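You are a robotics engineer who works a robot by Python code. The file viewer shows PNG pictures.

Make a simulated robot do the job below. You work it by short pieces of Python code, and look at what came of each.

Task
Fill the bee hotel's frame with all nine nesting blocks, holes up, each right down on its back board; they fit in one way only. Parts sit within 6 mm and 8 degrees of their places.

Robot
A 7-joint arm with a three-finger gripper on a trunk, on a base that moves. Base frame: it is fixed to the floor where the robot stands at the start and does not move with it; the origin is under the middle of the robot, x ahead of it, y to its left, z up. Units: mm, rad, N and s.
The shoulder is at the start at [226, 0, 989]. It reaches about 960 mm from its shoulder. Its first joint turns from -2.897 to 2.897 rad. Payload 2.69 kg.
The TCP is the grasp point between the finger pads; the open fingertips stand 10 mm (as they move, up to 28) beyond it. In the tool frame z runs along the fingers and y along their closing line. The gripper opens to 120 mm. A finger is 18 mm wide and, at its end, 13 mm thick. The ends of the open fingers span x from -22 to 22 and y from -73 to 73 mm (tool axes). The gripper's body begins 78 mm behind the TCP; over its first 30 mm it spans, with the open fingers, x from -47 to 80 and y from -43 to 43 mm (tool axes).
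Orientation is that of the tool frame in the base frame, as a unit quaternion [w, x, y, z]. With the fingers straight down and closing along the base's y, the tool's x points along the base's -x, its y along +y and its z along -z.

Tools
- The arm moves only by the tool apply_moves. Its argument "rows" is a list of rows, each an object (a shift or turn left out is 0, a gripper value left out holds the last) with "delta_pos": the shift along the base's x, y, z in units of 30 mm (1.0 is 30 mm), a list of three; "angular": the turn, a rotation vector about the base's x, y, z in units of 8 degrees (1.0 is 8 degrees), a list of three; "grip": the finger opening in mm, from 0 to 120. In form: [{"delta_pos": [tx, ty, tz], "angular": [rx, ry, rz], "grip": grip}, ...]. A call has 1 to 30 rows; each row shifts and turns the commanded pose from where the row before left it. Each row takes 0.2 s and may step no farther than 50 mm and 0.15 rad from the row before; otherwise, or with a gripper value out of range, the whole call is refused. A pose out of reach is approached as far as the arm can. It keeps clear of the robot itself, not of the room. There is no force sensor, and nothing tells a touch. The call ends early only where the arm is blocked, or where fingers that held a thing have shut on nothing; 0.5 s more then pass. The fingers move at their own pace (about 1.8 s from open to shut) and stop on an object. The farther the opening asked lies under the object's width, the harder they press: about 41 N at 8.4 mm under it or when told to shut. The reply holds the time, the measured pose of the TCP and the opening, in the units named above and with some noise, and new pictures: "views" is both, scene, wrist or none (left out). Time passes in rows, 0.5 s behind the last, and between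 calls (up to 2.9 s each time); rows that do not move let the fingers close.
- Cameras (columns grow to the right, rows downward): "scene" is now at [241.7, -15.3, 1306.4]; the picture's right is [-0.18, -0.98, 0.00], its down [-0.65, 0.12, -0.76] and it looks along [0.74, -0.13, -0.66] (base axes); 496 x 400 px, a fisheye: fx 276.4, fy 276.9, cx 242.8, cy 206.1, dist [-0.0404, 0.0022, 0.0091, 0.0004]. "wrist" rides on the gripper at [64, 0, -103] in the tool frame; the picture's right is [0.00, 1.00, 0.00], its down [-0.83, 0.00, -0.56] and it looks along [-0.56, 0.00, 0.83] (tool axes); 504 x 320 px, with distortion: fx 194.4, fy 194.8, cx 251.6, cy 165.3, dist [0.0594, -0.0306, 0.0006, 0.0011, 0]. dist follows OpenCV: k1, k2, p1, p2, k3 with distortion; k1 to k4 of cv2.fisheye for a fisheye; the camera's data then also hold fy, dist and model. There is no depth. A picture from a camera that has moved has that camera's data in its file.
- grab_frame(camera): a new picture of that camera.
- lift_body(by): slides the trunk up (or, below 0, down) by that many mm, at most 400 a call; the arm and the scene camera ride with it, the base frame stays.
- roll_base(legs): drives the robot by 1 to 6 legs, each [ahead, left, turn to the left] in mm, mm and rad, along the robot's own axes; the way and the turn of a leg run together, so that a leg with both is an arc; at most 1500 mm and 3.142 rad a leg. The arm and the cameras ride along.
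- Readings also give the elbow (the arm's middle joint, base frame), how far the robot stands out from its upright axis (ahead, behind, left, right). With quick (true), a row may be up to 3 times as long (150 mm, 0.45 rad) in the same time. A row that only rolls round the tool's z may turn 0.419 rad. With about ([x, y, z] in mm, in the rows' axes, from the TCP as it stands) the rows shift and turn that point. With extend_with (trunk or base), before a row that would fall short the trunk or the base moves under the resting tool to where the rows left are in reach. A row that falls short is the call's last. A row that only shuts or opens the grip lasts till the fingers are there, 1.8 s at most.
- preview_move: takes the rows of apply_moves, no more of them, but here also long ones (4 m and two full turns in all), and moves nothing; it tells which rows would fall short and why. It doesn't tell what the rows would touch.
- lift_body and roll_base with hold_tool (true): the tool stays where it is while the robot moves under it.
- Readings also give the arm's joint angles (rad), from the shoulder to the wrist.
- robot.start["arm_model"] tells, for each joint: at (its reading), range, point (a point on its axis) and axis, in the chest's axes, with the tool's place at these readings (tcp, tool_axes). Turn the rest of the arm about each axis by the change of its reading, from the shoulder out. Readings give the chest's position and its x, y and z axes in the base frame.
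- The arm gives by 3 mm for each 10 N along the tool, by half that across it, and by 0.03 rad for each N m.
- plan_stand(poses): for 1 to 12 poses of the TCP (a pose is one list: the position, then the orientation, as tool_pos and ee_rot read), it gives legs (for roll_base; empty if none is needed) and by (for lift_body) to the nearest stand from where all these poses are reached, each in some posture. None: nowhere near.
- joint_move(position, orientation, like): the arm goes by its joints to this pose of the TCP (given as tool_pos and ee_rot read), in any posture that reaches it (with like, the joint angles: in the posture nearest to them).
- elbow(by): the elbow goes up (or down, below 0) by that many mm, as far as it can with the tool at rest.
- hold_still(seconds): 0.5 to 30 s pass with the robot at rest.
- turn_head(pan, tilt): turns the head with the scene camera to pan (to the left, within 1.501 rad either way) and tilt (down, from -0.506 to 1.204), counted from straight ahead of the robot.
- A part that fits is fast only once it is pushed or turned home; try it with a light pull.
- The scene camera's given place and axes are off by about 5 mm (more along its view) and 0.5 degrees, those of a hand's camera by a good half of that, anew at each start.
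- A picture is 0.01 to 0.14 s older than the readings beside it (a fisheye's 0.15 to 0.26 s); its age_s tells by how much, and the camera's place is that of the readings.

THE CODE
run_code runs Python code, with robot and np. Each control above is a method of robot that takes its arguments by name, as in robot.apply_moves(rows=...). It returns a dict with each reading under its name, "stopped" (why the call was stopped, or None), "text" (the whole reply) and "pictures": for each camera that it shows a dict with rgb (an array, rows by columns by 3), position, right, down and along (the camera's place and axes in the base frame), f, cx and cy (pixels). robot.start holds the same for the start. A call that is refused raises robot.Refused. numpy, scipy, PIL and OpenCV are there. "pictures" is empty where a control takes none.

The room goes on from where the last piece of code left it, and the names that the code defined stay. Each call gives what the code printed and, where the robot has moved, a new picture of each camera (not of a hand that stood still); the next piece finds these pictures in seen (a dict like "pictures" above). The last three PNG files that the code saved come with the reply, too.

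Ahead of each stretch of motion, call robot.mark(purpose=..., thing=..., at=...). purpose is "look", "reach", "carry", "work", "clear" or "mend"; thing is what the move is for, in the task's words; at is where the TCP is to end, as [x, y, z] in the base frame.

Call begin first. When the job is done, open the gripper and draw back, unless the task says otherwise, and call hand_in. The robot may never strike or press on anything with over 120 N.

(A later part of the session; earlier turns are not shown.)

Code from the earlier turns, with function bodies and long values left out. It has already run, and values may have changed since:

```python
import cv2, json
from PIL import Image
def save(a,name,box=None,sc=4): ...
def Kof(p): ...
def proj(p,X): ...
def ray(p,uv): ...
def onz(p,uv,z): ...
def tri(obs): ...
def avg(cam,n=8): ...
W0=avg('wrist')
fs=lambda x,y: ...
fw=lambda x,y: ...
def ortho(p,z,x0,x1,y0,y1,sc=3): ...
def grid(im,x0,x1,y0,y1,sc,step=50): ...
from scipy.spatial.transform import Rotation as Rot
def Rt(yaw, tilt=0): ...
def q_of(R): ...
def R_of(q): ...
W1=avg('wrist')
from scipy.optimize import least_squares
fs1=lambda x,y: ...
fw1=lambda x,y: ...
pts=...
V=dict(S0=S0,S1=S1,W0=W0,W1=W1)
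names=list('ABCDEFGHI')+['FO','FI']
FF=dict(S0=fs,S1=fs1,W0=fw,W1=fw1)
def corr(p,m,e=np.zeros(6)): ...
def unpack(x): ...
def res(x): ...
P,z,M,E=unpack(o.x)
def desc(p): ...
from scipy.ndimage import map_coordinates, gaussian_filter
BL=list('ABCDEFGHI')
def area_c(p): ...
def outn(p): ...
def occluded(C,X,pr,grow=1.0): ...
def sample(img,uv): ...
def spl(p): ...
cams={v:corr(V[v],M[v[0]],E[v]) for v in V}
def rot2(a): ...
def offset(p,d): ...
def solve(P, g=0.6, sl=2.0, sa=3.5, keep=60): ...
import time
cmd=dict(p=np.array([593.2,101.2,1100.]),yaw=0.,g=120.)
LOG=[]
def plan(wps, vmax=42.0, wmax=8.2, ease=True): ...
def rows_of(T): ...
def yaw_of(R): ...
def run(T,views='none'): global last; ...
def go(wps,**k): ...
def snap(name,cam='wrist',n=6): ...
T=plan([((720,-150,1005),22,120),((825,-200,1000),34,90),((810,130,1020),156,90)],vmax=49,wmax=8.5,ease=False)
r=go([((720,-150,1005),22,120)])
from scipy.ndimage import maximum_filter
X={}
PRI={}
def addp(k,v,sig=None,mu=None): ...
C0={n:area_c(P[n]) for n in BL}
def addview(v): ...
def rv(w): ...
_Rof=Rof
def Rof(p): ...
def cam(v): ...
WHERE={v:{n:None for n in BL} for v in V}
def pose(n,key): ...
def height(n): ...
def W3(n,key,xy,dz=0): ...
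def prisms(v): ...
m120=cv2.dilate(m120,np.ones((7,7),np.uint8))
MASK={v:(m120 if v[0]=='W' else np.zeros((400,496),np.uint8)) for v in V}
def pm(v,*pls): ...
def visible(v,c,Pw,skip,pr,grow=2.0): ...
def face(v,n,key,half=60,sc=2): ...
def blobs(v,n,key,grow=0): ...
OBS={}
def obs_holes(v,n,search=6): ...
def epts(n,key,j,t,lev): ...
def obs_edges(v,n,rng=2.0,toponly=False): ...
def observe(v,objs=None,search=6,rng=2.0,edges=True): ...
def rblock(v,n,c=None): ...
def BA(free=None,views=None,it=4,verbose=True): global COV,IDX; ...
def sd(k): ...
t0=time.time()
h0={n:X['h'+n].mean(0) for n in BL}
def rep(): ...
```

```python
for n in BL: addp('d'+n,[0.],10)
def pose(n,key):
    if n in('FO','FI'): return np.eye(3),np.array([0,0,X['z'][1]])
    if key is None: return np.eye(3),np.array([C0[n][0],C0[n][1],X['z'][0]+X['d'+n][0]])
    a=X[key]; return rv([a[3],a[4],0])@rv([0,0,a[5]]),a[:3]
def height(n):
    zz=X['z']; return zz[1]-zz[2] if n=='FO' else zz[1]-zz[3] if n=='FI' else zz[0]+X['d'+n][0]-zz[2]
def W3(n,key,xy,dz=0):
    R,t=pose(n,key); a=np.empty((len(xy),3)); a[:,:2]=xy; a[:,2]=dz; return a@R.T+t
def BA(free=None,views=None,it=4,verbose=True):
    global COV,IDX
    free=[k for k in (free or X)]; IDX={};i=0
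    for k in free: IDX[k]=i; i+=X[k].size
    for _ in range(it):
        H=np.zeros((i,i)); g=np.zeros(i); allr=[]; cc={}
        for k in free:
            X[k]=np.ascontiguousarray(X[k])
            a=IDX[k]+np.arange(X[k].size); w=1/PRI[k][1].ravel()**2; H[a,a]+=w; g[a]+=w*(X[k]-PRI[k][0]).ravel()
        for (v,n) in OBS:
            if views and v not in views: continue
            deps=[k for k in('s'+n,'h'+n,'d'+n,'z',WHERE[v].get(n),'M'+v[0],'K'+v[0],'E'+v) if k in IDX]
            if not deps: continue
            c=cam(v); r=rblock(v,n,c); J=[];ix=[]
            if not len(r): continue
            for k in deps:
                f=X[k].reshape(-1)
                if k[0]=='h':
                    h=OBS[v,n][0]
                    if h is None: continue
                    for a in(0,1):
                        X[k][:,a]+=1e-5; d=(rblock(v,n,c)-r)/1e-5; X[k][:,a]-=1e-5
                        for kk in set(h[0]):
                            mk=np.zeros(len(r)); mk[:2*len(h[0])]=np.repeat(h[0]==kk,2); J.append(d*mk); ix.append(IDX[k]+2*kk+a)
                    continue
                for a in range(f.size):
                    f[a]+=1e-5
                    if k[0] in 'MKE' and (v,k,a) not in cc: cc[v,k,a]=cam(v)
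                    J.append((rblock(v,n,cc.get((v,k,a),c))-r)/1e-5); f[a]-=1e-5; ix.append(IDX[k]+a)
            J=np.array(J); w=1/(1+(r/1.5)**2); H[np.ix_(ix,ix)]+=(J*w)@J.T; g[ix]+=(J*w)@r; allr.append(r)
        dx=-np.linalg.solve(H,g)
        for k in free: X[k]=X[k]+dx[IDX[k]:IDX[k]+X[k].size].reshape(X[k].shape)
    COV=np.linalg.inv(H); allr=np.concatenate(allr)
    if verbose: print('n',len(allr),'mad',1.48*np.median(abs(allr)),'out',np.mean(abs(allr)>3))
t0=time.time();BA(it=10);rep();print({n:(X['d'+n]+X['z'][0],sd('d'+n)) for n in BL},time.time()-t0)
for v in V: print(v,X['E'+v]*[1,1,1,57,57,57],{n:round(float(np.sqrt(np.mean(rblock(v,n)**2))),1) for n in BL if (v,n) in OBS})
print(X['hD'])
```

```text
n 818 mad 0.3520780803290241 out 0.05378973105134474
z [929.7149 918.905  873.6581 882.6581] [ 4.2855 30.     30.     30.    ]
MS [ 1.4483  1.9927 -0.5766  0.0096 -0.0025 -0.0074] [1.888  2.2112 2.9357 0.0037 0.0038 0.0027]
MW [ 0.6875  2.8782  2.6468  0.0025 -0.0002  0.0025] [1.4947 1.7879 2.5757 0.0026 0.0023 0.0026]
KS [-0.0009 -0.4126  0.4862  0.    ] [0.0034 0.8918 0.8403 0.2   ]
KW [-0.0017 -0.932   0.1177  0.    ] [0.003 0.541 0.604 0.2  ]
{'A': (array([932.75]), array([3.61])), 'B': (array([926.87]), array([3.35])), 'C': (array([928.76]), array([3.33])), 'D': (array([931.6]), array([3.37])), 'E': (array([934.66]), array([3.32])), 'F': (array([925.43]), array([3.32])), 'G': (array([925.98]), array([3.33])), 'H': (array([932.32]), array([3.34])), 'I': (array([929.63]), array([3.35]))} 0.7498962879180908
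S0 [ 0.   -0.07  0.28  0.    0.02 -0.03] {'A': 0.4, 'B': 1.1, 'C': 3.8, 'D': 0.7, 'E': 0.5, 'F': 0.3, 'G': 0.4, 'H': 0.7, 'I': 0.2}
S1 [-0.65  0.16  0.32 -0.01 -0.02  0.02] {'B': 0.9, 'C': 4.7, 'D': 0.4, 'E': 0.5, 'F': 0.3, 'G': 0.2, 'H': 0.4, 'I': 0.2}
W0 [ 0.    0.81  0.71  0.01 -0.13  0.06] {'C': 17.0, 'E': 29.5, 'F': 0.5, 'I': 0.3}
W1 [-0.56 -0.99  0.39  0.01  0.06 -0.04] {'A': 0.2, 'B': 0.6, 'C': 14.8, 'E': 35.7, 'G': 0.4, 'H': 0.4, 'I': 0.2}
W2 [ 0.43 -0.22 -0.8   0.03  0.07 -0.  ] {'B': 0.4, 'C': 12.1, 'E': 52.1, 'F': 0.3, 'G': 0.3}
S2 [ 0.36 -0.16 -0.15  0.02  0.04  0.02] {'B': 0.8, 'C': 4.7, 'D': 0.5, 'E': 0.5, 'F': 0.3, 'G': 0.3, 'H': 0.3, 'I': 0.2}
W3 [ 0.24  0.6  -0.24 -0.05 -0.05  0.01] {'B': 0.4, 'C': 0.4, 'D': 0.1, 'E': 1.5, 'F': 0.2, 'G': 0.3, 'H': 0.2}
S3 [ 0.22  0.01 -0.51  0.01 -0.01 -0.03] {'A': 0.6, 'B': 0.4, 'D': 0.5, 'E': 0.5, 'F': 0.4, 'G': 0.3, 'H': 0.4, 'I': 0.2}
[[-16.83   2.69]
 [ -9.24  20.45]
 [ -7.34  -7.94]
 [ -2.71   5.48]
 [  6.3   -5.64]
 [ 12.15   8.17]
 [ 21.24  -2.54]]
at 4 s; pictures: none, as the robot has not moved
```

```python
addp('hD',np.delete(X['hD'],1,0),20)
def blobs(v,n,key,grow=0):
    c=cam(v); pr=prisms(v)
    if not visible(v,c,W3(n,key,np.r_[X['s'+n]*.6,[[0,0]]]),[n],pr).any(): return np.zeros((0,2))
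    im,xx,yy=face(v,n,key); g=im[...,0]
    bg=cv2.morphologyEx(cv2.GaussianBlur(g,(0,0),1),cv2.MORPH_CLOSE,cv2.getStructuringElement(cv2.MORPH_ELLIPSE,(23,23)))
    D=np.clip(1-g/np.maximum(bg,1),0,1); ds=gaussian_filter(D,2.5)
    pk=np.argwhere((ds==maximum_filter(ds,13))&(ds>.10)&(bg>20)); s=X['s'+n]; nn=outn(s); out=[]
    for i,j in pk:
        q=np.array([xx[i,j],yy[i,j]])
        if np.max(nn@q-(nn*s).sum(1))>-3+grow: continue
        sl=np.s_[max(i-18,0):i+19,max(j-18,0):j+19]; x,y,d=xx[sl],yy[sl],D[sl]
        for _ in range(3):
            r=np.hypot(x-q[0],y-q[1]); w=np.clip(d-.35*d[r<3].max(),0,1)*(r<5.5); q=np.array([(w*x).sum(),(w*y).sum()])/w.sum()
        ring=(r>5.3)&(r<6.3)
        if np.percentile(d[ring],95)>.62*d[r<3].max(): continue
        out.append(q)
    out=np.array(out).reshape(-1,2)
    if len(out):
        ok=np.ones(len(out),bool)
        for o in[(2.5,0),(-2.5,0),(0,2.5),(0,-2.5)]: ok&=visible(v,c,W3(n,key,out+o),[n],pr)
        out=out[ok]
    return out
# re-seed outlines from the hand-picked scene corners at the new heights
X['z'][1:]=[921,877,886]
for n in names:
    src='S0' if n=='A' else 'S1'
    w=onz(cam(src),[FF[src](*a) for a in pts[src][n]],pose(n,None)[1][2])[:,:2]-pose(n,None)[1][:2]; addp('s'+n,w,20)
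for v in V: observe(v,BL,4,edges=False)
BA(it=5)
for n,j in [('FO',4),('FO',0),('FO',2),('FI',4)]:
    print(n,j,tri([(cam(v),FF[v](*pts[v][n][j])) for v in pts if n in pts[v] and pts[v][n][j]]+[(cam('W2'),fw1(*{('FO',4):(650,220),('FO',0):(1186,378),('FO',2):(745,741),('FI',4):(686,283)}[n,j]))]))
print('mat',tri([(cam('S1'),fs1(781,594)),(cam('W2'),fw1(348,184)),(cam('W1'),fw1(416,317)),(cam('W3'),fw1(1047,120))]))
for rng in(2.5,2,1.5):
    for v in V: observe(v,None,3,rng)
    BA(it=5)
rep()
def PP(): return {n:X['s'+n] for n in names}
for n in names: print(n,round(height(n),1),*desc(X['s'+n]))
def overlay(v,name,box=None,sc=3,extra=[]):
    c=cam(v); im=V[v]['rgb']; box=box or (0,0,im.shape[1],im.shape[0])
    im=np.clip(cv2.resize(im[box[1]:box[3],box[0]:box[2]],None,fx=sc,fy=sc,interpolation=cv2.INTER_CUBIC),0,255).astype(np.uint8).copy()
    f=lambda uv:np.int32(((uv-box[:2]+.5)*sc-.5)*16)
    for n in names:
        if (v,n) not in OBS and WHERE[v].get(n) in(None,'x'): continue
        key=WHERE[v].get(n); m=len(X['s'+n]); J=np.repeat(np.arange(m),8); t=np.tile(np.arange(8)/8,m)
        w=epts(n,key,J,t,J*0)
        if (((w-c['position'])@c['R'][2])<10).any(): continue
        cv2.polylines(im,[f(proj(c,w))],True,(0,255,255),1,16,4)
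        if n=='FI': cv2.polylines(im,[f(proj(c,epts(n,key,J,t,J*0+1)))],True,(255,255,0),1,16,4)
        h,e=OBS.get((v,n),(None,None))
        if e is not None:
            for q in f(e[:,3:5]): cv2.circle(im,tuple(map(int,q)),20,(255,0,0),-1,16,4)
        if h is not None:
            for q in f(proj(c,W3(n,key,X['h'+n][h[0]]))): cv2.circle(im,tuple(map(int,q)),20,(0,255,0),-1,16,4)
    for w,col in extra: cv2.polylines(im,[f(proj(c,w))],True,col,1,16,4)
    Image.fromarray(im).save(name)
overlay('W2','a.png');overlay('W3','b.png');overlay('S1','c.png',(90,150,370,330),5)
print(solve(PP(),keep=25,sl=1,sa=2)[0])
```

```text
n 782 mad 0.30099212805598274 out 0.0
FO 4 (array([635.87,  24.62, 921.9 ]), [array([-1. ,  0.3]), array([0.1, 0.2]), array([-0. ,  0.6]), array([-0.9,  0.3]), array([-0.6,  0.8])])
FO 0 (array([682.48, 197.45, 922.71]), [array([-0.7, -0.4]), array([-0.8,  0.1]), array([-0.7,  0.4]), array([-0.3,  0.3]), array([-1.6, -0.6])])
FO 2 (array([887.62,  52.94, 921.35]), [array([ 0.1, -0.4]), array([0.1, 0. ]), array([-0.2,  0.4]), array([-0.4,  0. ]), array([0.3, 0. ])])
FI 4 (array([653.31,  34.49, 921.99]), [array([-0.7, -0. ]), array([-0.2, -0.1]), array([-0.4, -0.4]), array([-0.1,  0.8])])
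mat (array([631.76, -83.09, 880.99]), [array([-0.7, -0.1]), array([-0.2, -0.1]), array([-0.5, -0.4]), array([-0.7,  0.1])])
n 3734 mad 0.43222873548599794 out 0.033743974290305304
n 4016 mad 0.40863187905279114 out 0.01195219123505976
n 3983 mad 0.3981530814492688 out 0.0017574692442882249
z [931.9477 924.1742 879.2062 891.0939] [4.2016 2.6208 2.6504 2.6459]
MS [ 1.782   3.2895  0.3462  0.0021 -0.0054 -0.0102] [1.6689 2.0673 2.6786 0.0025 0.0034 0.0019]
MW [ 0.1853  3.0097  1.9902  0.0024 -0.0029  0.0008] [1.365  1.7102 2.4492 0.0016 0.0017 0.0021]
KS [-0.0019  0.4667 -0.2436  0.0474] [0.0027 0.7981 0.6498 0.0187]
KW [ 0.     -0.4419 -0.7979  0.2063] [0.0018 0.229  0.4166 0.0159]
A 56.4 [59.19 53.2  55.37 41.5 ] [ 83.06  89.88  77.6  109.46] 2657.9581497892086
B 49.0 [38.96 67.38 53.13 59.02] [112.31  81.78  85.07  80.84] 2846.914729297942
C 59.3 [61.25 36.4  49.54 61.4 ] [ 69.76  97.29 108.42  84.52] 2619.8597278178177
D 55.2 [42.95 22.34 71.03 73.28] [ 93.59  95.18 130.58  40.65] 2173.3211125050584
E 57.1 [66.72 55.27 33.22 54.26] [ 83.92  59.08 132.27  84.73] 2479.2185639296067
F 47.1 [62.77 55.64 37.11 49.38] [ 80.09  71.76 101.73 106.41] 2537.3468424631674
G 47.1 [25.93 43.13 67.48 50.24 74.36] [139.34  98.25 119.71  96.7   86.01] 4218.711375186434
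H 53.2 [49.17 57.14 42.64 43.24] [99.87 74.   89.21 96.93] 2265.376646000547
I 51.1 [57.41 38.87 48.03 49.71] [73.98 95.13 95.75 95.14] 2300.2610059223753
FO 45.0 [156.94 118.88 118.8  156.77 179.47] [ 89.88 131.11  97.87 131.11  90.02] 35125.0671331413
FI 33.1 [135.79 100.33  99.61 135.88 151.89] [ 89.57 131.25  98.07 131.07  90.04] 25517.57422309029
(np.float64(15.195554542291548), array([135.67,  99.59, 100.59, 134.57, 151.14]), array([ 89.21, 130.58,  98.25, 132.27,  89.88]), [['H2', 'B1', 'D1'], ['D2', 'G0'], ['G1', 'E1'], ['E2', 'I1', 'A0'], ['A1', 'F2', 'H1']], [(['A2'], ['F1']), (['F3'], ['H0']), (['D3'], ['G4']), (['E0'], ['G2']), (['B3'], ['C0']), (['C2'], ['I3']), (['E3', 'G3', 'D0'], ['B2', 'C1', 'I0']), (['H3', 'F0', 'A3'], ['I2', 'C3', 'B0'])])
at 4 s; pictures: a.png, b.png, c.png
```

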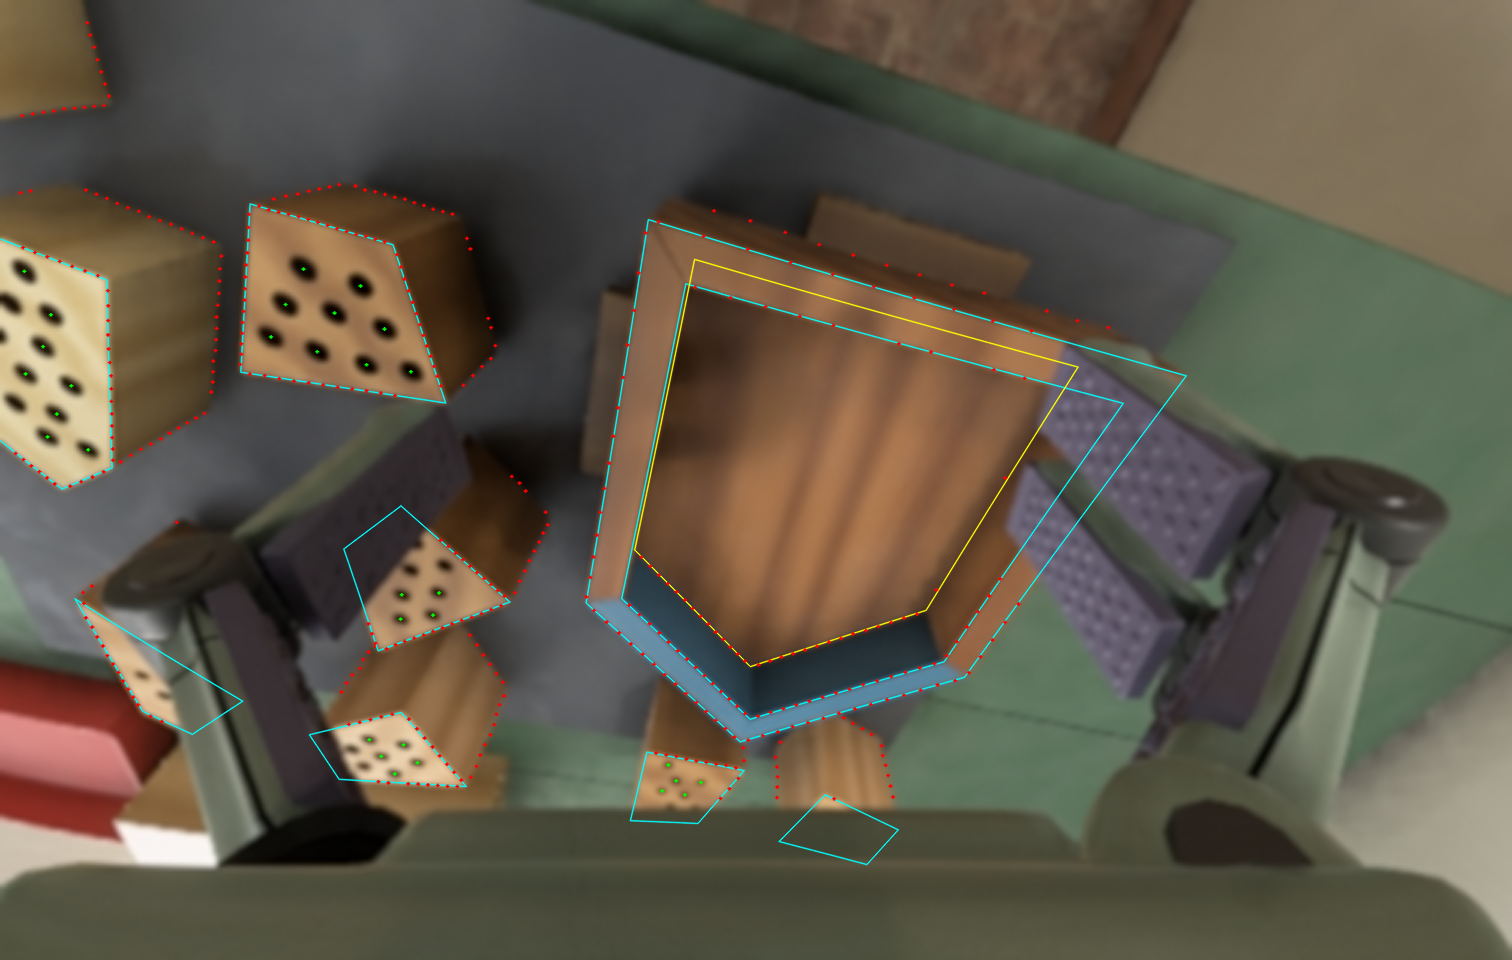

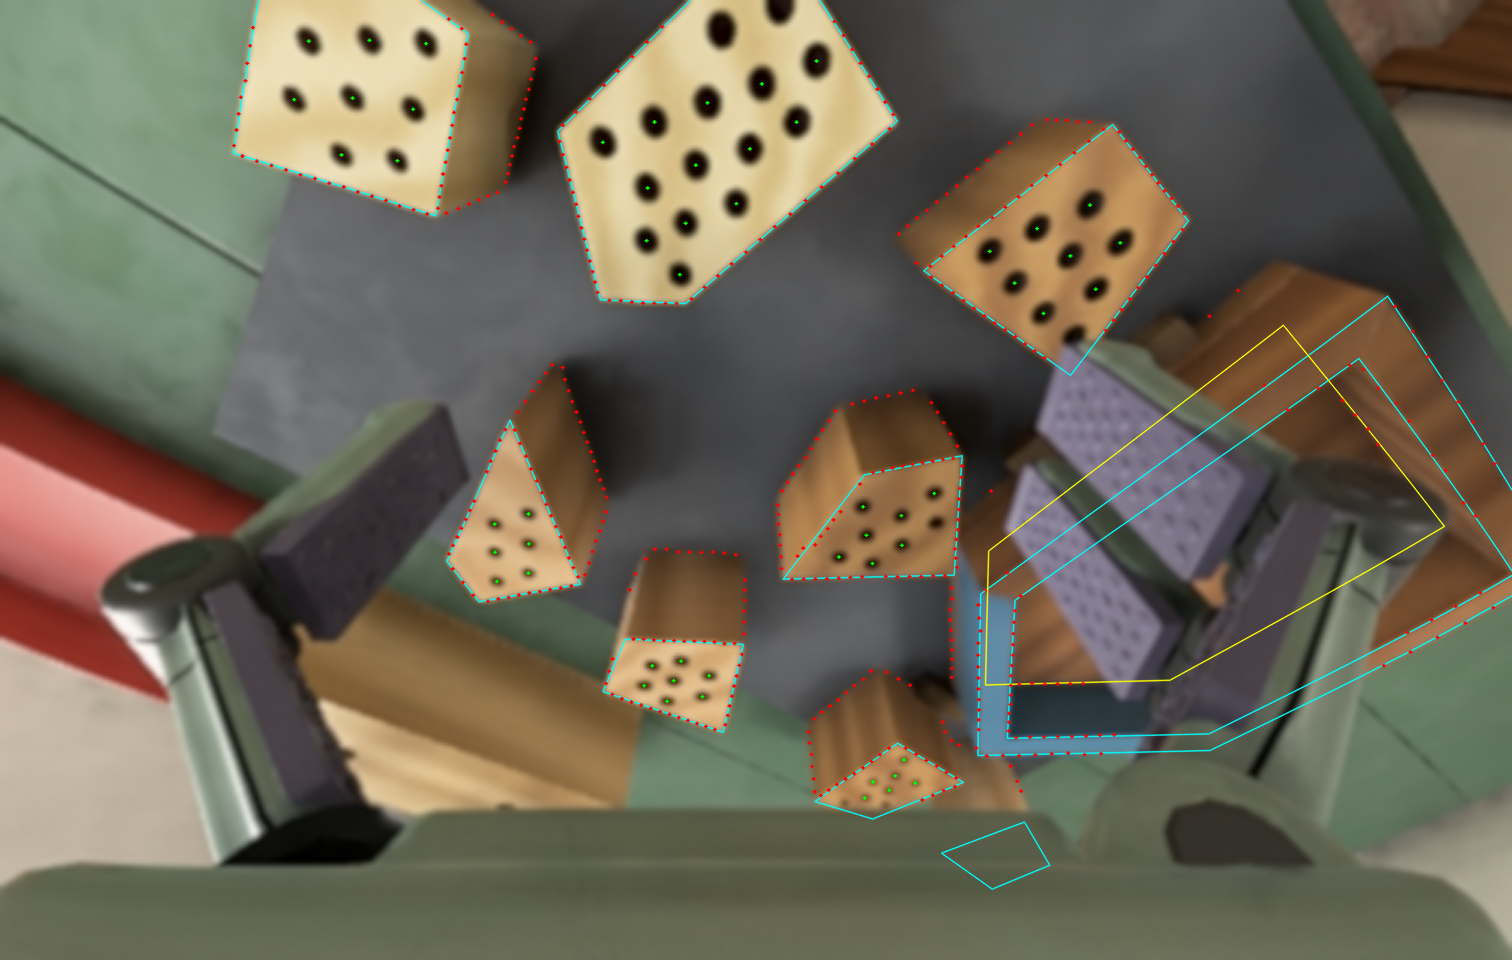

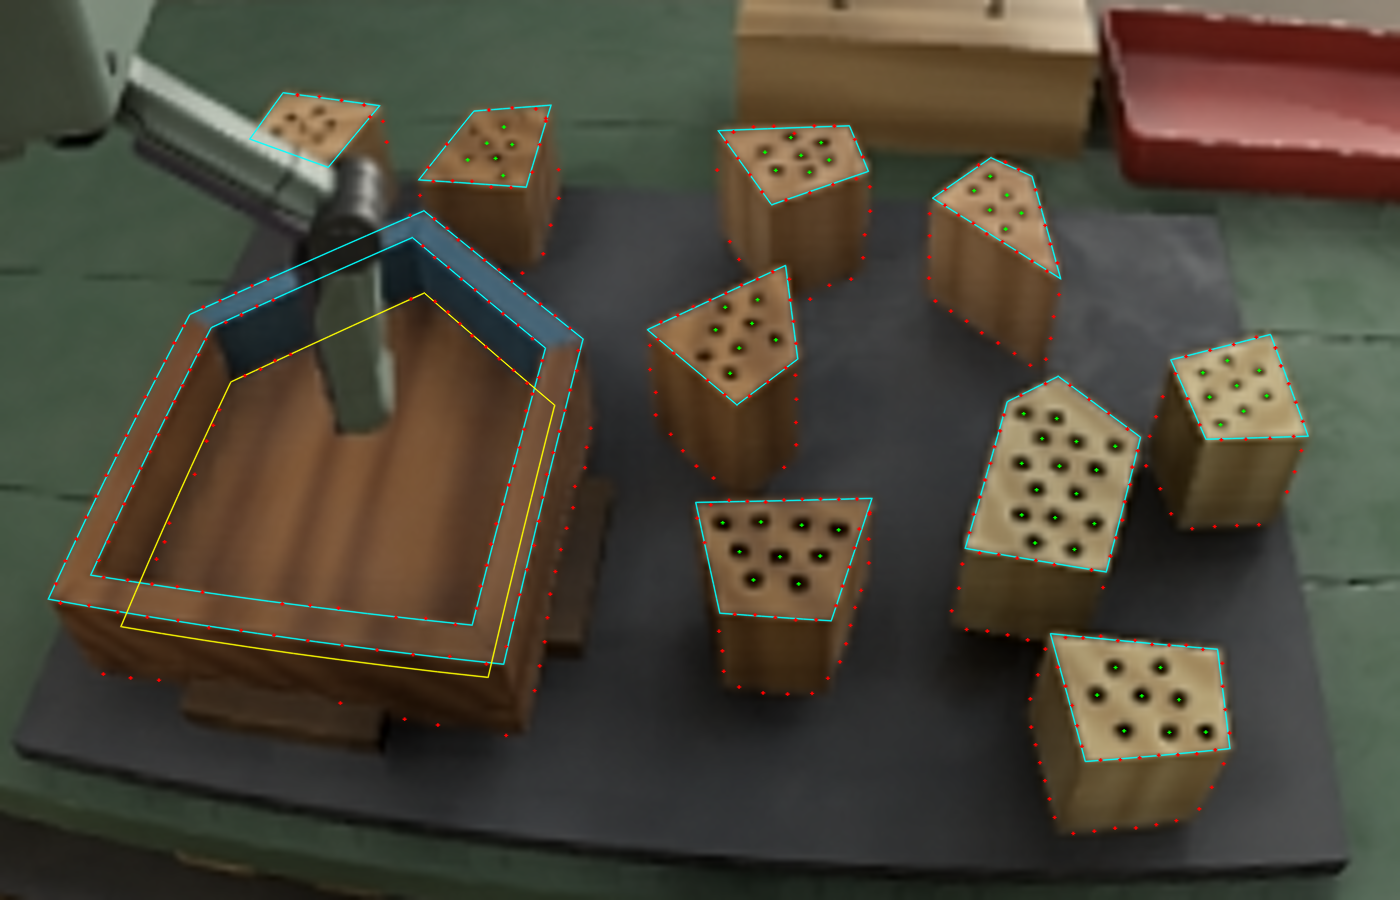

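```python
WALL={'H2':0,'B1':0,'D1':0,'D2':1,'G0':1,'G1':2,'E1':2,'E2':3,'I1':3,'A0':3,'A1':4,'F2':4,'H1':4}
CUTS=[(['A2'],['F1']),(['F3'],['H0']),(['D3'],['G4']),(['E0'],['G2']),(['B3'],['C0']),(['C2'],['I3']),(['E3','G3','D0'],['B2','C1','I0']),(['H3','F0','A3'],['I2','C3','B0'])]
def placed(n,a): return X['s'+n]@rot2(a[2]).T+a[:2]
def ang(v): return np.arctan2(v[1],v[0])
def wrap(a): return (a+np.pi)%(2*np.pi)-np.pi
def layout():
    F=X['sFI']; fn=outn(F); fd=(fn*F).sum(1); up=-fn[4]; lf=fn[0]; o=(F[0]+F[4])/2
    init=dict(H=(25,50,2,0),F=(25,0,2,4),A=(25,-50,0,3),B=(80,50,1,0),C=(80,0,3,4),I=(80,-50,1,3),D=(135,50,1,0),G=(150,0,3,4),E=(130,-50,2,3))
    x=[]
    for n in BL:
        u,l,e,w=init[n]; x+=[*(o+u*up+l*lf),wrap(ang(fn[w])-ang(outn(X['s'+n])[e]))]
    def ends(x,e):
        i=BL.index(e[0]); p=placed(e[0],x[3*i:3*i+3]); j=int(e[1]); return p[[j,(j+1)%len(p)]],outn(p)[j]
    for a,b in CUTS:
        p,nr=ends(np.array(x),a[0]); x+=[ang(nr),nr@(p[0]-o)]
    x+=[1.5,1.]
    def f(x):
        r=[fd[w]-ends(x,e)[0]@fn[w]-x[-1] for e,w in WALL.items()]
        for k,(a,b) in enumerate(CUTS):
            t,d=x[27+2*k:29+2*k]; nr=np.array([np.cos(t),np.sin(t)])
            r+=[(ends(x,e)[0]-o)@nr-d+x[-2]/2 for e in a]+[(ends(x,e)[0]-o)@nr-d-x[-2]/2 for e in b]
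        return np.r_[np.concatenate(r),(x[-1]-x[-2])*.3]
    s=least_squares(f,x); print('gap',s.x[-2:],'rms',np.std(s.fun),abs(s.fun).max())
    return {n:s.x[3*i:3*i+3] for i,n in enumerate(BL)}
TG=layout()
def drawplan(name,polys,box=(620,900,-40,220),sc=4):
    im=np.full(((box[1]-box[0])*sc,(box[3]-box[2])*sc,3),255,np.uint8); f=lambda p:np.c_[(box[3]-p[:,1])*sc,(box[1]-p[:,0])*sc]
    for p,col,lab in [(X['sFI'],(0,0,0),''),(X['sFO'],(0,0,0),'')]+polys:
        cv2.polylines(im,[np.int32(f(p)*16)],True,col,1,16,4)
        if lab:
            cv2.putText(im,lab,tuple(np.int32(f(p).mean(0))-[20,0]),0,.6,col,2)
            for j,q in enumerate(f((p+np.roll(p,-1,0))/2-outn(p)*4)): cv2.putText(im,str(j),tuple(np.int32(q)+[-4,4]),0,.45,col,1)
    Image.fromarray(im).save(name)
drawplan('a.png',[(placed(n,TG[n]),(200,0,0),f'{n}{height(n):.0f}') for n in BL]+[(X['s'+n]+C0[n],(0,0,200),n) for n in BL],(530,1020,-320,220),3)
for n in BL: print(n,TG[n][:2],np.degrees(TG[n][2]))
# camera in the tool frame
CN=np.array([64,0,-103.]); 
for v in V:
    if v[0]=='W' and 'read' in V[v]:
        R=R_of(V[v]['read']['ee_rot']); 
        with np.printoptions(precision=4): print(v,R.T@(V[v]['position']-V[v]['read']['tool_pos']),(Rof(V[v])@R).ravel())
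RN=np.array([[0,1,0],[-.8312,0,-.556],[-.556,0,.8312]])
def camtool():
    q=cam('W2'); m=X['MW']; q['position']=CN+m[:3]@RN; q['R']=rv(m[3:])@RN; return q
ct=camtool()
for n,uv,y in [('thumb near',(443,403),-60),('thumb far',(470,476),-60),('f1 near',(1067,347),60),('f1 far',(1037,429),60),('f2 near',(1030,465),60),('f2 far',(1006,528),60),('thumb base near',(275,562),-60),('thumb base far',(333,637),-60),('f1 base near',(1247,482),60),('f1 base far',(1195,575),60),('f2 base near',(1165,627),60),('f2 base far',(1125,698),60)]:
    d=ray(ct,fw1(*uv))[0]; print(n,ct['position']+d*(y-ct['position'][1])/d[1])
```

```text
gap [1.13 1.1 ] rms 0.21960314112431265 0.8542231868875091
A [691.9   43.72] -79.26724098431804
B [768.71 134.01] 177.982221130406
C [753.55 100.89] 68.45103491026586
D [814.86 118.34] 125.1736110929653
E [788.31  30.27] 39.53829656345336
F [695.15 102.  ] 0.4662881803943455
G [810.37  71.58] 5.35138987479862
H [707.81 149.86] -94.58619796328679
I [736.24  41.35] 1.1487580068059353
W2 [  65.8219   -0.0781 -105.3387] [ 0.0045  1.      0.0031 -0.8304  0.0054 -0.5572 -0.5572 -0.0001  0.8304]
W3 [  64.8253   -1.7452 -104.958 ] [ 0.0023  1.      0.0005 -0.8313  0.0022 -0.5558 -0.5558  0.0009  0.8313]
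thumb near [ 10.94 -60.     2.26]
thumb far [ -6.47 -60.     3.4 ]
f1 near [20.73 60.    6.35]
f1 far [ 2.52 60.    7.84]
f2 near [-5.32 60.    6.21]
f2 far [-23.75  60.     8.07]
thumb base near [ 11.28 -60.   -45.21]
thumb base far [ -4.31 -60.   -43.35]
f1 base near [ 21.29  60.   -42.02]
f1 base far [  6.37  60.   -42.02]
f2 base near [ -3.77  60.   -41.86]
f2 base far [-20.1   60.   -41.69]
at 4 s; pictures: a.png
```

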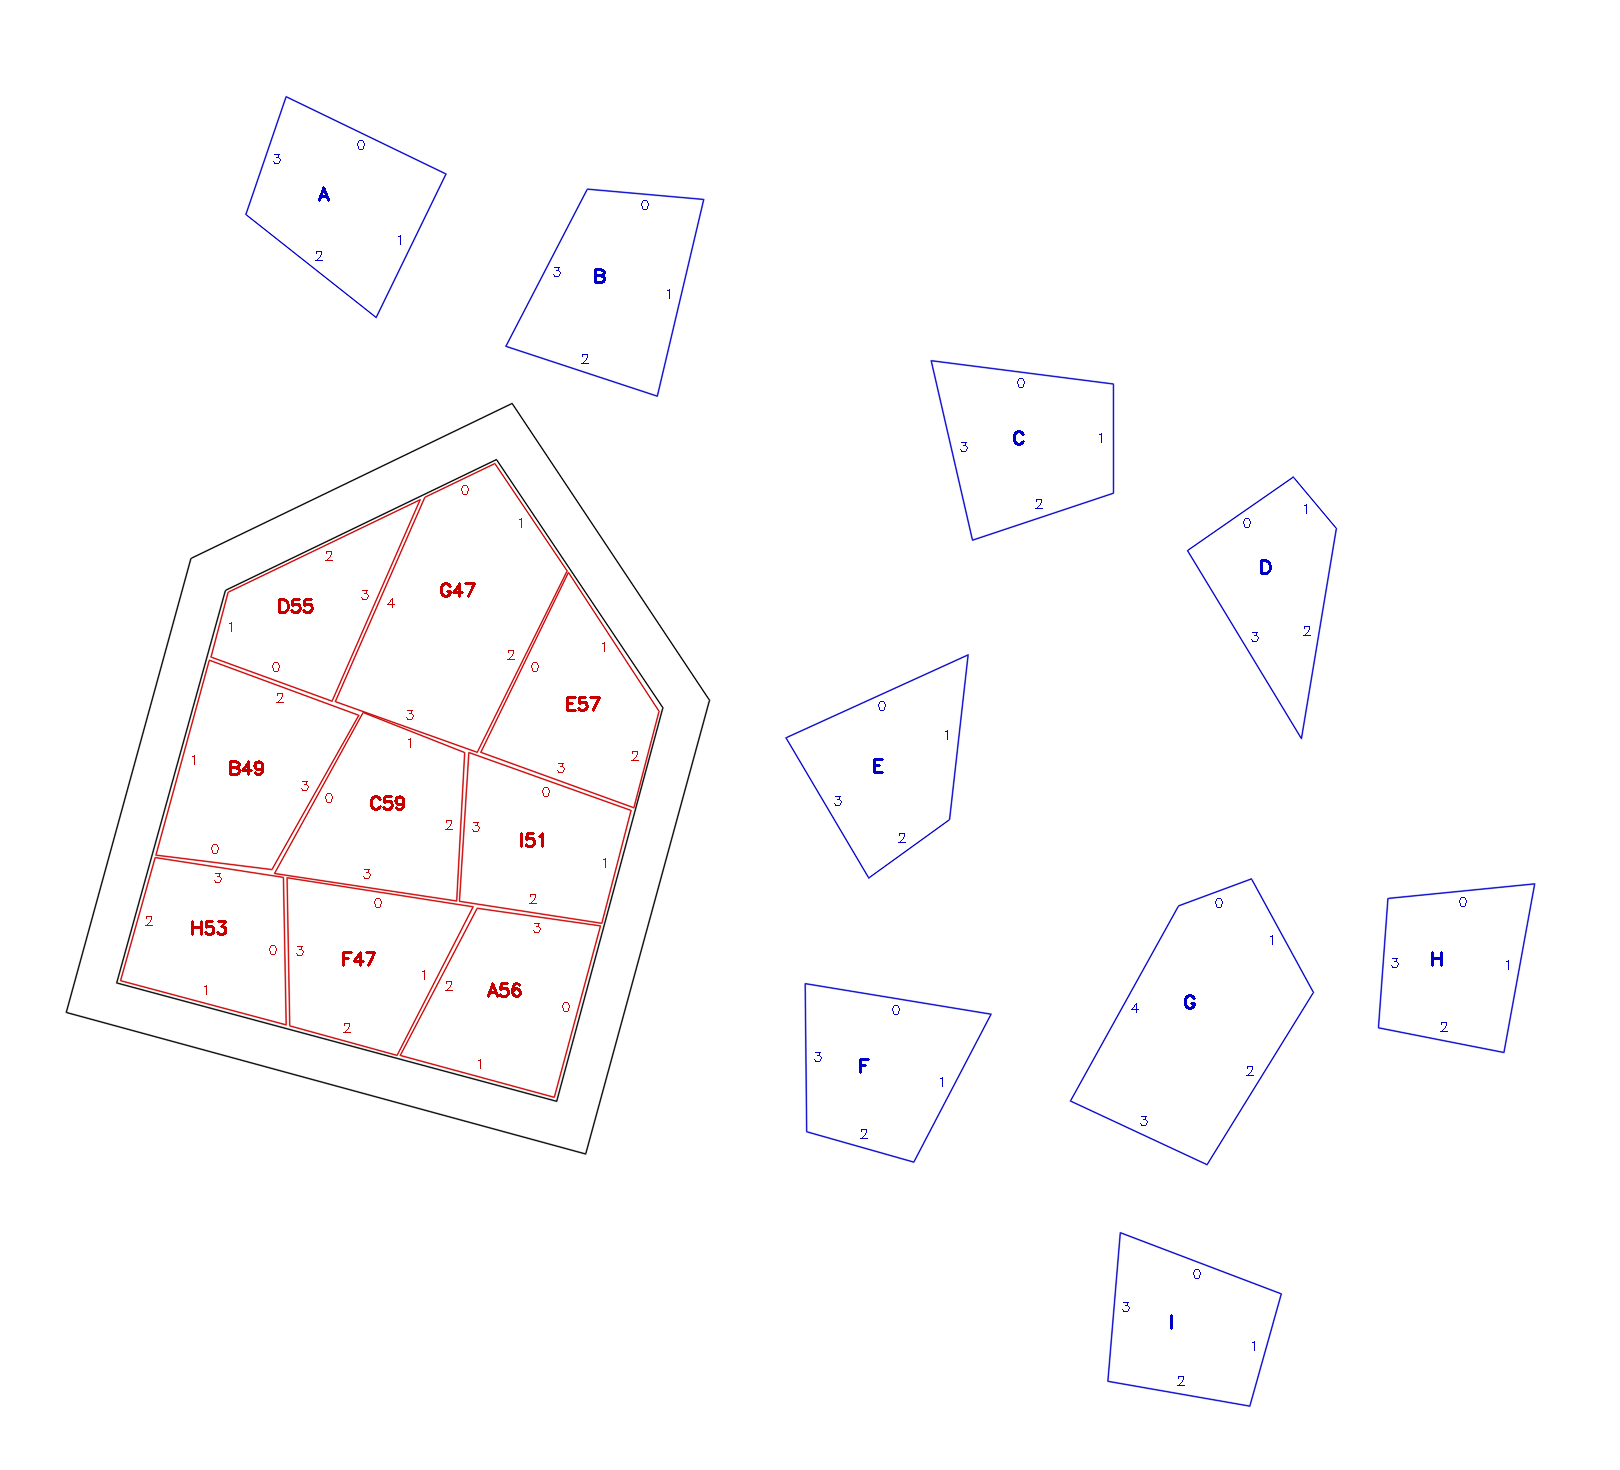

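```python
def grasp(n,e,s):
    # two fingers on edge e, centre s mm from vertex e; gives centre (block axes), tool-y direction, width
    p=X['s'+n]; a=p[e]; b=p[(e+1)%len(p)]; t=(b-a)/np.linalg.norm(b-a); nr=outn(p)[e]
    q=np.concatenate([np.linspace(p[i],p[(i+1)%len(p)],200) for i in range(len(p))]); u=(q-a)@t; d=-(q-a)@nr
    m=abs(u-s)<=9; k=np.argmax(d*m); w=d[k]
    return a+t*s-nr*w/2,nr,w,u[k]-s,(area_c(p)-a)@t-s
def ext(w): return 28-67.8+np.sqrt(67.8**2-(w/2+16-30)**2)
def nyaw(nr,lo=-60): return (np.degrees(ang(nr))-90-lo)%360+lo
def ztop(n): return X['z'][0]+X['d'+n][0]
c,nr,w,uc,um=grasp('D',3,73.3-19); print(c+C0['D'],nyaw(nr),w,uc,um,ztop('D'))
hov=np.r_[c+C0['D'],ztop('D')+ext(68)+18]
robot.mark(purpose="reach",thing="nesting block for the left eave",at=[float(x) for x in hov])
go([(hov,nyaw(nr),68)])
snap('W4');snap('S4','scene'); save(V['W4']['rgb'],'a.png',None,3); save(V['S4']['rgb'],'b.png',(220,110,360,240),8)
```

```text
[ 832.38 -205.31] 31.209020641963036 46.27362043467662 -0.4153068874974579 -6.344136121057296 934.3728702165965
t 5.8 cmd [ 832.38 -205.31  977.36   31.21   68.  ] err [-1.48  1.01 -1.16] rot err deg [ 0.19  0.17 -0.36] w 68.0 q [-0.452, 1.981, 1.384, 1.581, 1.148, 1.742, 1.396] elb [673.6, 112.0, 1140.0] chest z 987.0
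at 6 s; pictures: scene, wrist, a.png, b.png
```

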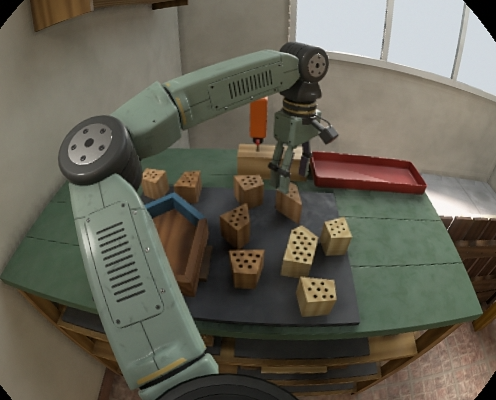

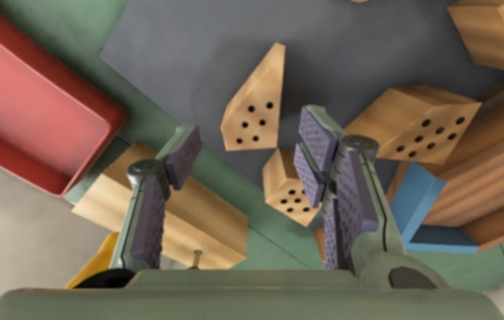

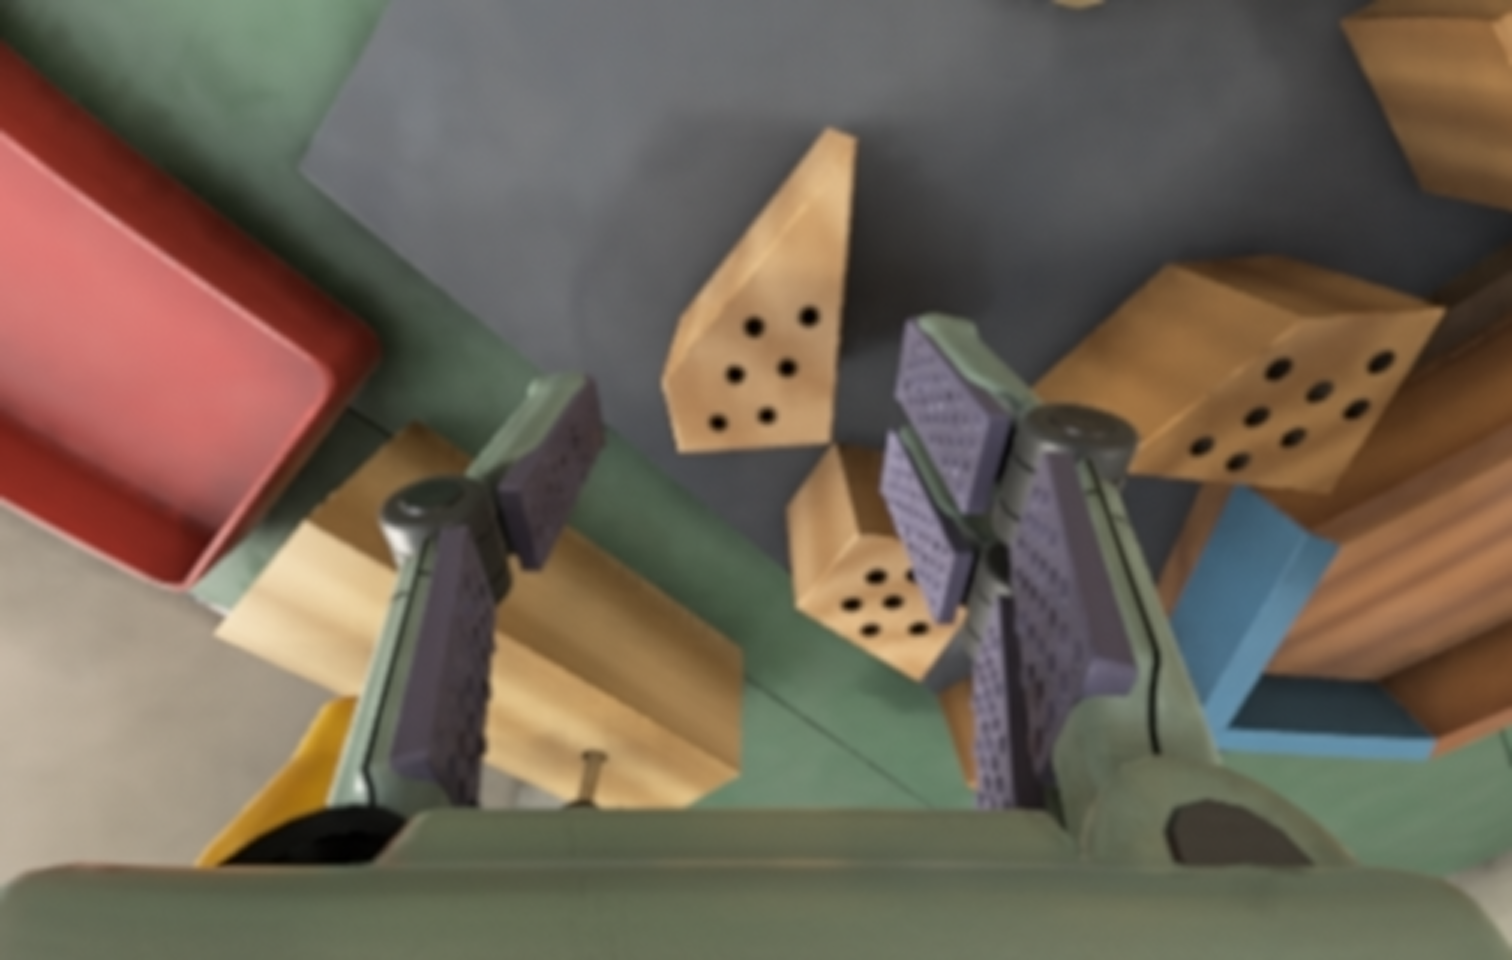

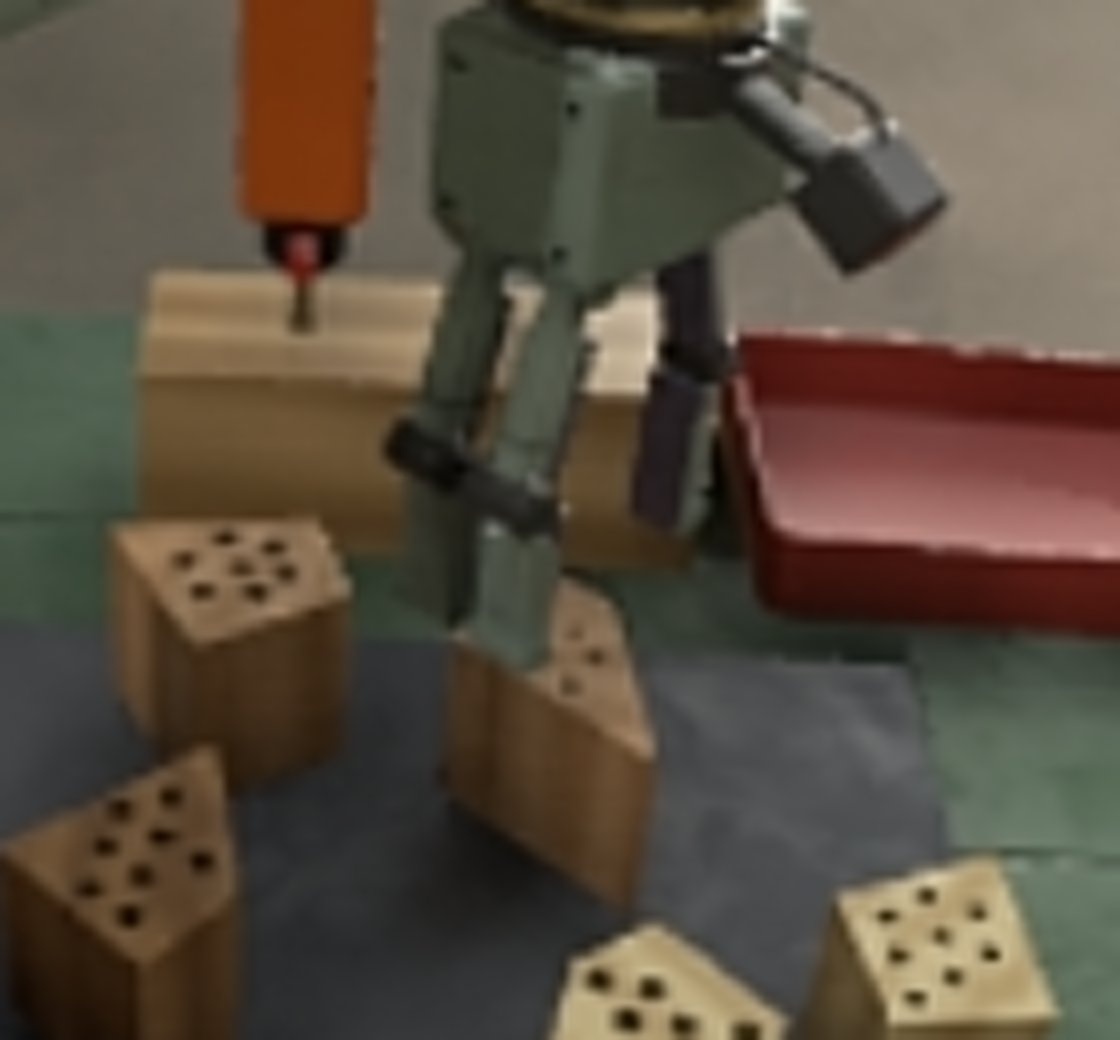

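```python
FP={120:[(443,403),(470,476),(1067,347),(1037,429),(1030,465),(1006,528),(275,562),(333,637),(1247,482),(1195,575),(1165,627),(1125,698)],
68:[(594,377),(606,443),(910,320),(895,394),(889,431),(881,492),(514,494),(536,567),(992,423),(966,514),(953,555),(934,619)]}
def fpts(w,e,L,hw,xc):
    a=[(hw,-1),(-hw,-1),(xc+hw,1),(xc-hw,1),(-xc+hw,1),(-xc-hw,1)]
    return np.array([[x,s*w/2,zz] for zz in(e,e-L) for x,s in a])
def ctool(m):
    q=cam('W2'); q['position']=CN+m[:3]; q['R']=rv(m[3:6])@RN; return q
def f(x):
    q=ctool(x); r=[(proj(q,fpts(w+x[11],e,*x[8:11]))-np.array([fw1(*a) for a in FP[w]])).ravel()/.6 for w,e in((120,x[6]),(68,x[7]))]
    return np.r_[np.concatenate(r),(x[6]-10)/.01,x[3:6]/.006,(x[10]-13)/.5,x[11]/1.5]
o=least_squares(f,[0,0,0,0,0,0,10,25,48,8.5,13,0]); 
with np.printoptions(precision=4): print(o.x,np.std(o.fun),np.sqrt(np.diag(np.linalg.inv(o.jac.T@o.jac))))
print(o.fun[:48].reshape(2,12,2)*.6)
MT=o.x[:6].copy()
def gmask(w,dil=5):
    q=ctool(MT); m=np.zeros((320,504),np.uint8); e=ext(w); m[268:]=1
    cv2.fillPoly(m,[np.int32(np.array([(1050,720),(1140,690),(1280,780),(1370,870),(1050,870)])/3)],1)
    for xc,s in((0,-1),(13,1),(-13,1)):
        for prof,hx in(([(w/2,e),(w/2+13,e),(w/2+16,e-50),(w/2,e-50)],9),([(w/2+14+9*np.cos(a),e-56+9*np.sin(a)) for a in np.arange(8)*np.pi/4],11),([(w/2+2,e-60),(w/2+22,e-60),(41,-95),(17,-85)],10)):
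            uv=proj(q,np.array([[xc+dx,s*y,zz] for y,zz in prof for dx in(-hx,hx)])); cv2.fillConvexPoly(m,cv2.convexHull(np.int32(uv.round())),1)
    return cv2.dilate(m,np.ones((dil,dil),np.uint8))
ims=[]
for v,w in(('W3',120),('W4',68)):
    im=V[v]['rgb'].copy(); im[gmask(w)>0,0]+=60; ims.append(im)
save(np.vstack(ims),'a.png',None,2)
NOW={n:None for n in BL}
def enroll(v,w=None):
    addview(v); WHERE[v]=dict(NOW); MASK[v]=gmask(w or V[v]['read']['gripper_width'])
enroll('W4'); observe('W4',BL,6,edges=False); BA(['EW4'],['W4']); observe('W4',None,3,1.5); BA(); rep(); overlay('W4','b.png')
print(*desc(X['sD']),height('D'))
S=cam('S3'); f4=lambda x,y:np.array([(x+.5)/8-.5+220,(y+.5)/8-.5+110])
b,_=tri([(S,f4(302,328)),(cam('W4'),fw1(595,757))]); print('orange base',b,_)
print('holder',onz(cam('W4'),[fw1(741,770),fw1(310,520),fw1(214,633)],b[2]),'yellow',onz(S,fs1(916,52),b[2]))
```

```text
[-5.377   0.2917  1.953  -0.0157 -0.0124  0.005  10.     26.0369 48.5685  8.1059 12.804   3.048 ] 1.9739979357964943 [0.382  0.3996 0.7046 0.0029 0.003  0.0012 0.01   0.2907 0.3857 0.0874 0.1141 0.5746]
[[[-0.01  0.61]
  [-1.98 -0.78]
  [-0.52  0.22]
  [ 1.45 -1.66]
  [-0.3  -0.58]
  [ 1.46 -1.35]
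  [ 1.87 -1.77]
  [-1.9   1.99]
  [-0.45 -1.01]
  [-1.39  1.51]
  [-0.21  0.48]
  [ 0.24  0.9 ]]

 [[-1.09 -0.01]
  [-1.87 -0.84]
  [ 0.19  1.01]
  [ 1.41 -0.26]
  [ 1.47 -0.43]
  [ 1.15 -1.78]
  [ 2.24 -0.62]
  [ 1.32  1.39]
  [-1.79 -0.55]
  [-0.76 -0.65]
  [-0.16  0.77]
  [ 0.62  2.2 ]]]
n 32 mad 0.7369592114747548 out 0.0
n 4235 mad 0.40476585628178535 out 0.0023612750885478157
z [931.8458 924.1374 879.0666 890.8278] [4.182  2.5872 2.6037 2.6037]
MS [ 1.5795  3.3352  0.6347  0.002  -0.0059 -0.0108] [1.6468 2.0581 2.6486 0.0025 0.0033 0.0018]
MW [ 0.3376  3.1686  2.0894  0.0028 -0.0031  0.0005] [1.3084 1.685  2.4189 0.0015 0.0015 0.0019]
KS [-0.0024  0.4815 -0.1992  0.0603] [0.0026 0.7957 0.6484 0.0183]
KW [ 0.0001 -0.3698 -0.7078  0.2241] [0.0015 0.2112 0.4073 0.0148]
[43.34 22.11 71.4  73.06] [ 93.98  94.45 130.96  40.61] 2175.3441432456457 55.19482786157698
orange base [1010.56 -173.91  934.92] [array([-0. , -0.2]), array([ 0.1, -0.5])]
holder [[ 988.7  -115.37  934.92]
 [ 940.09 -295.86  934.92]
 [1008.18 -315.53  934.92]] yellow [[ 984.66 -254.62  934.92]]
at 6 s; pictures: a.png, b.png
```

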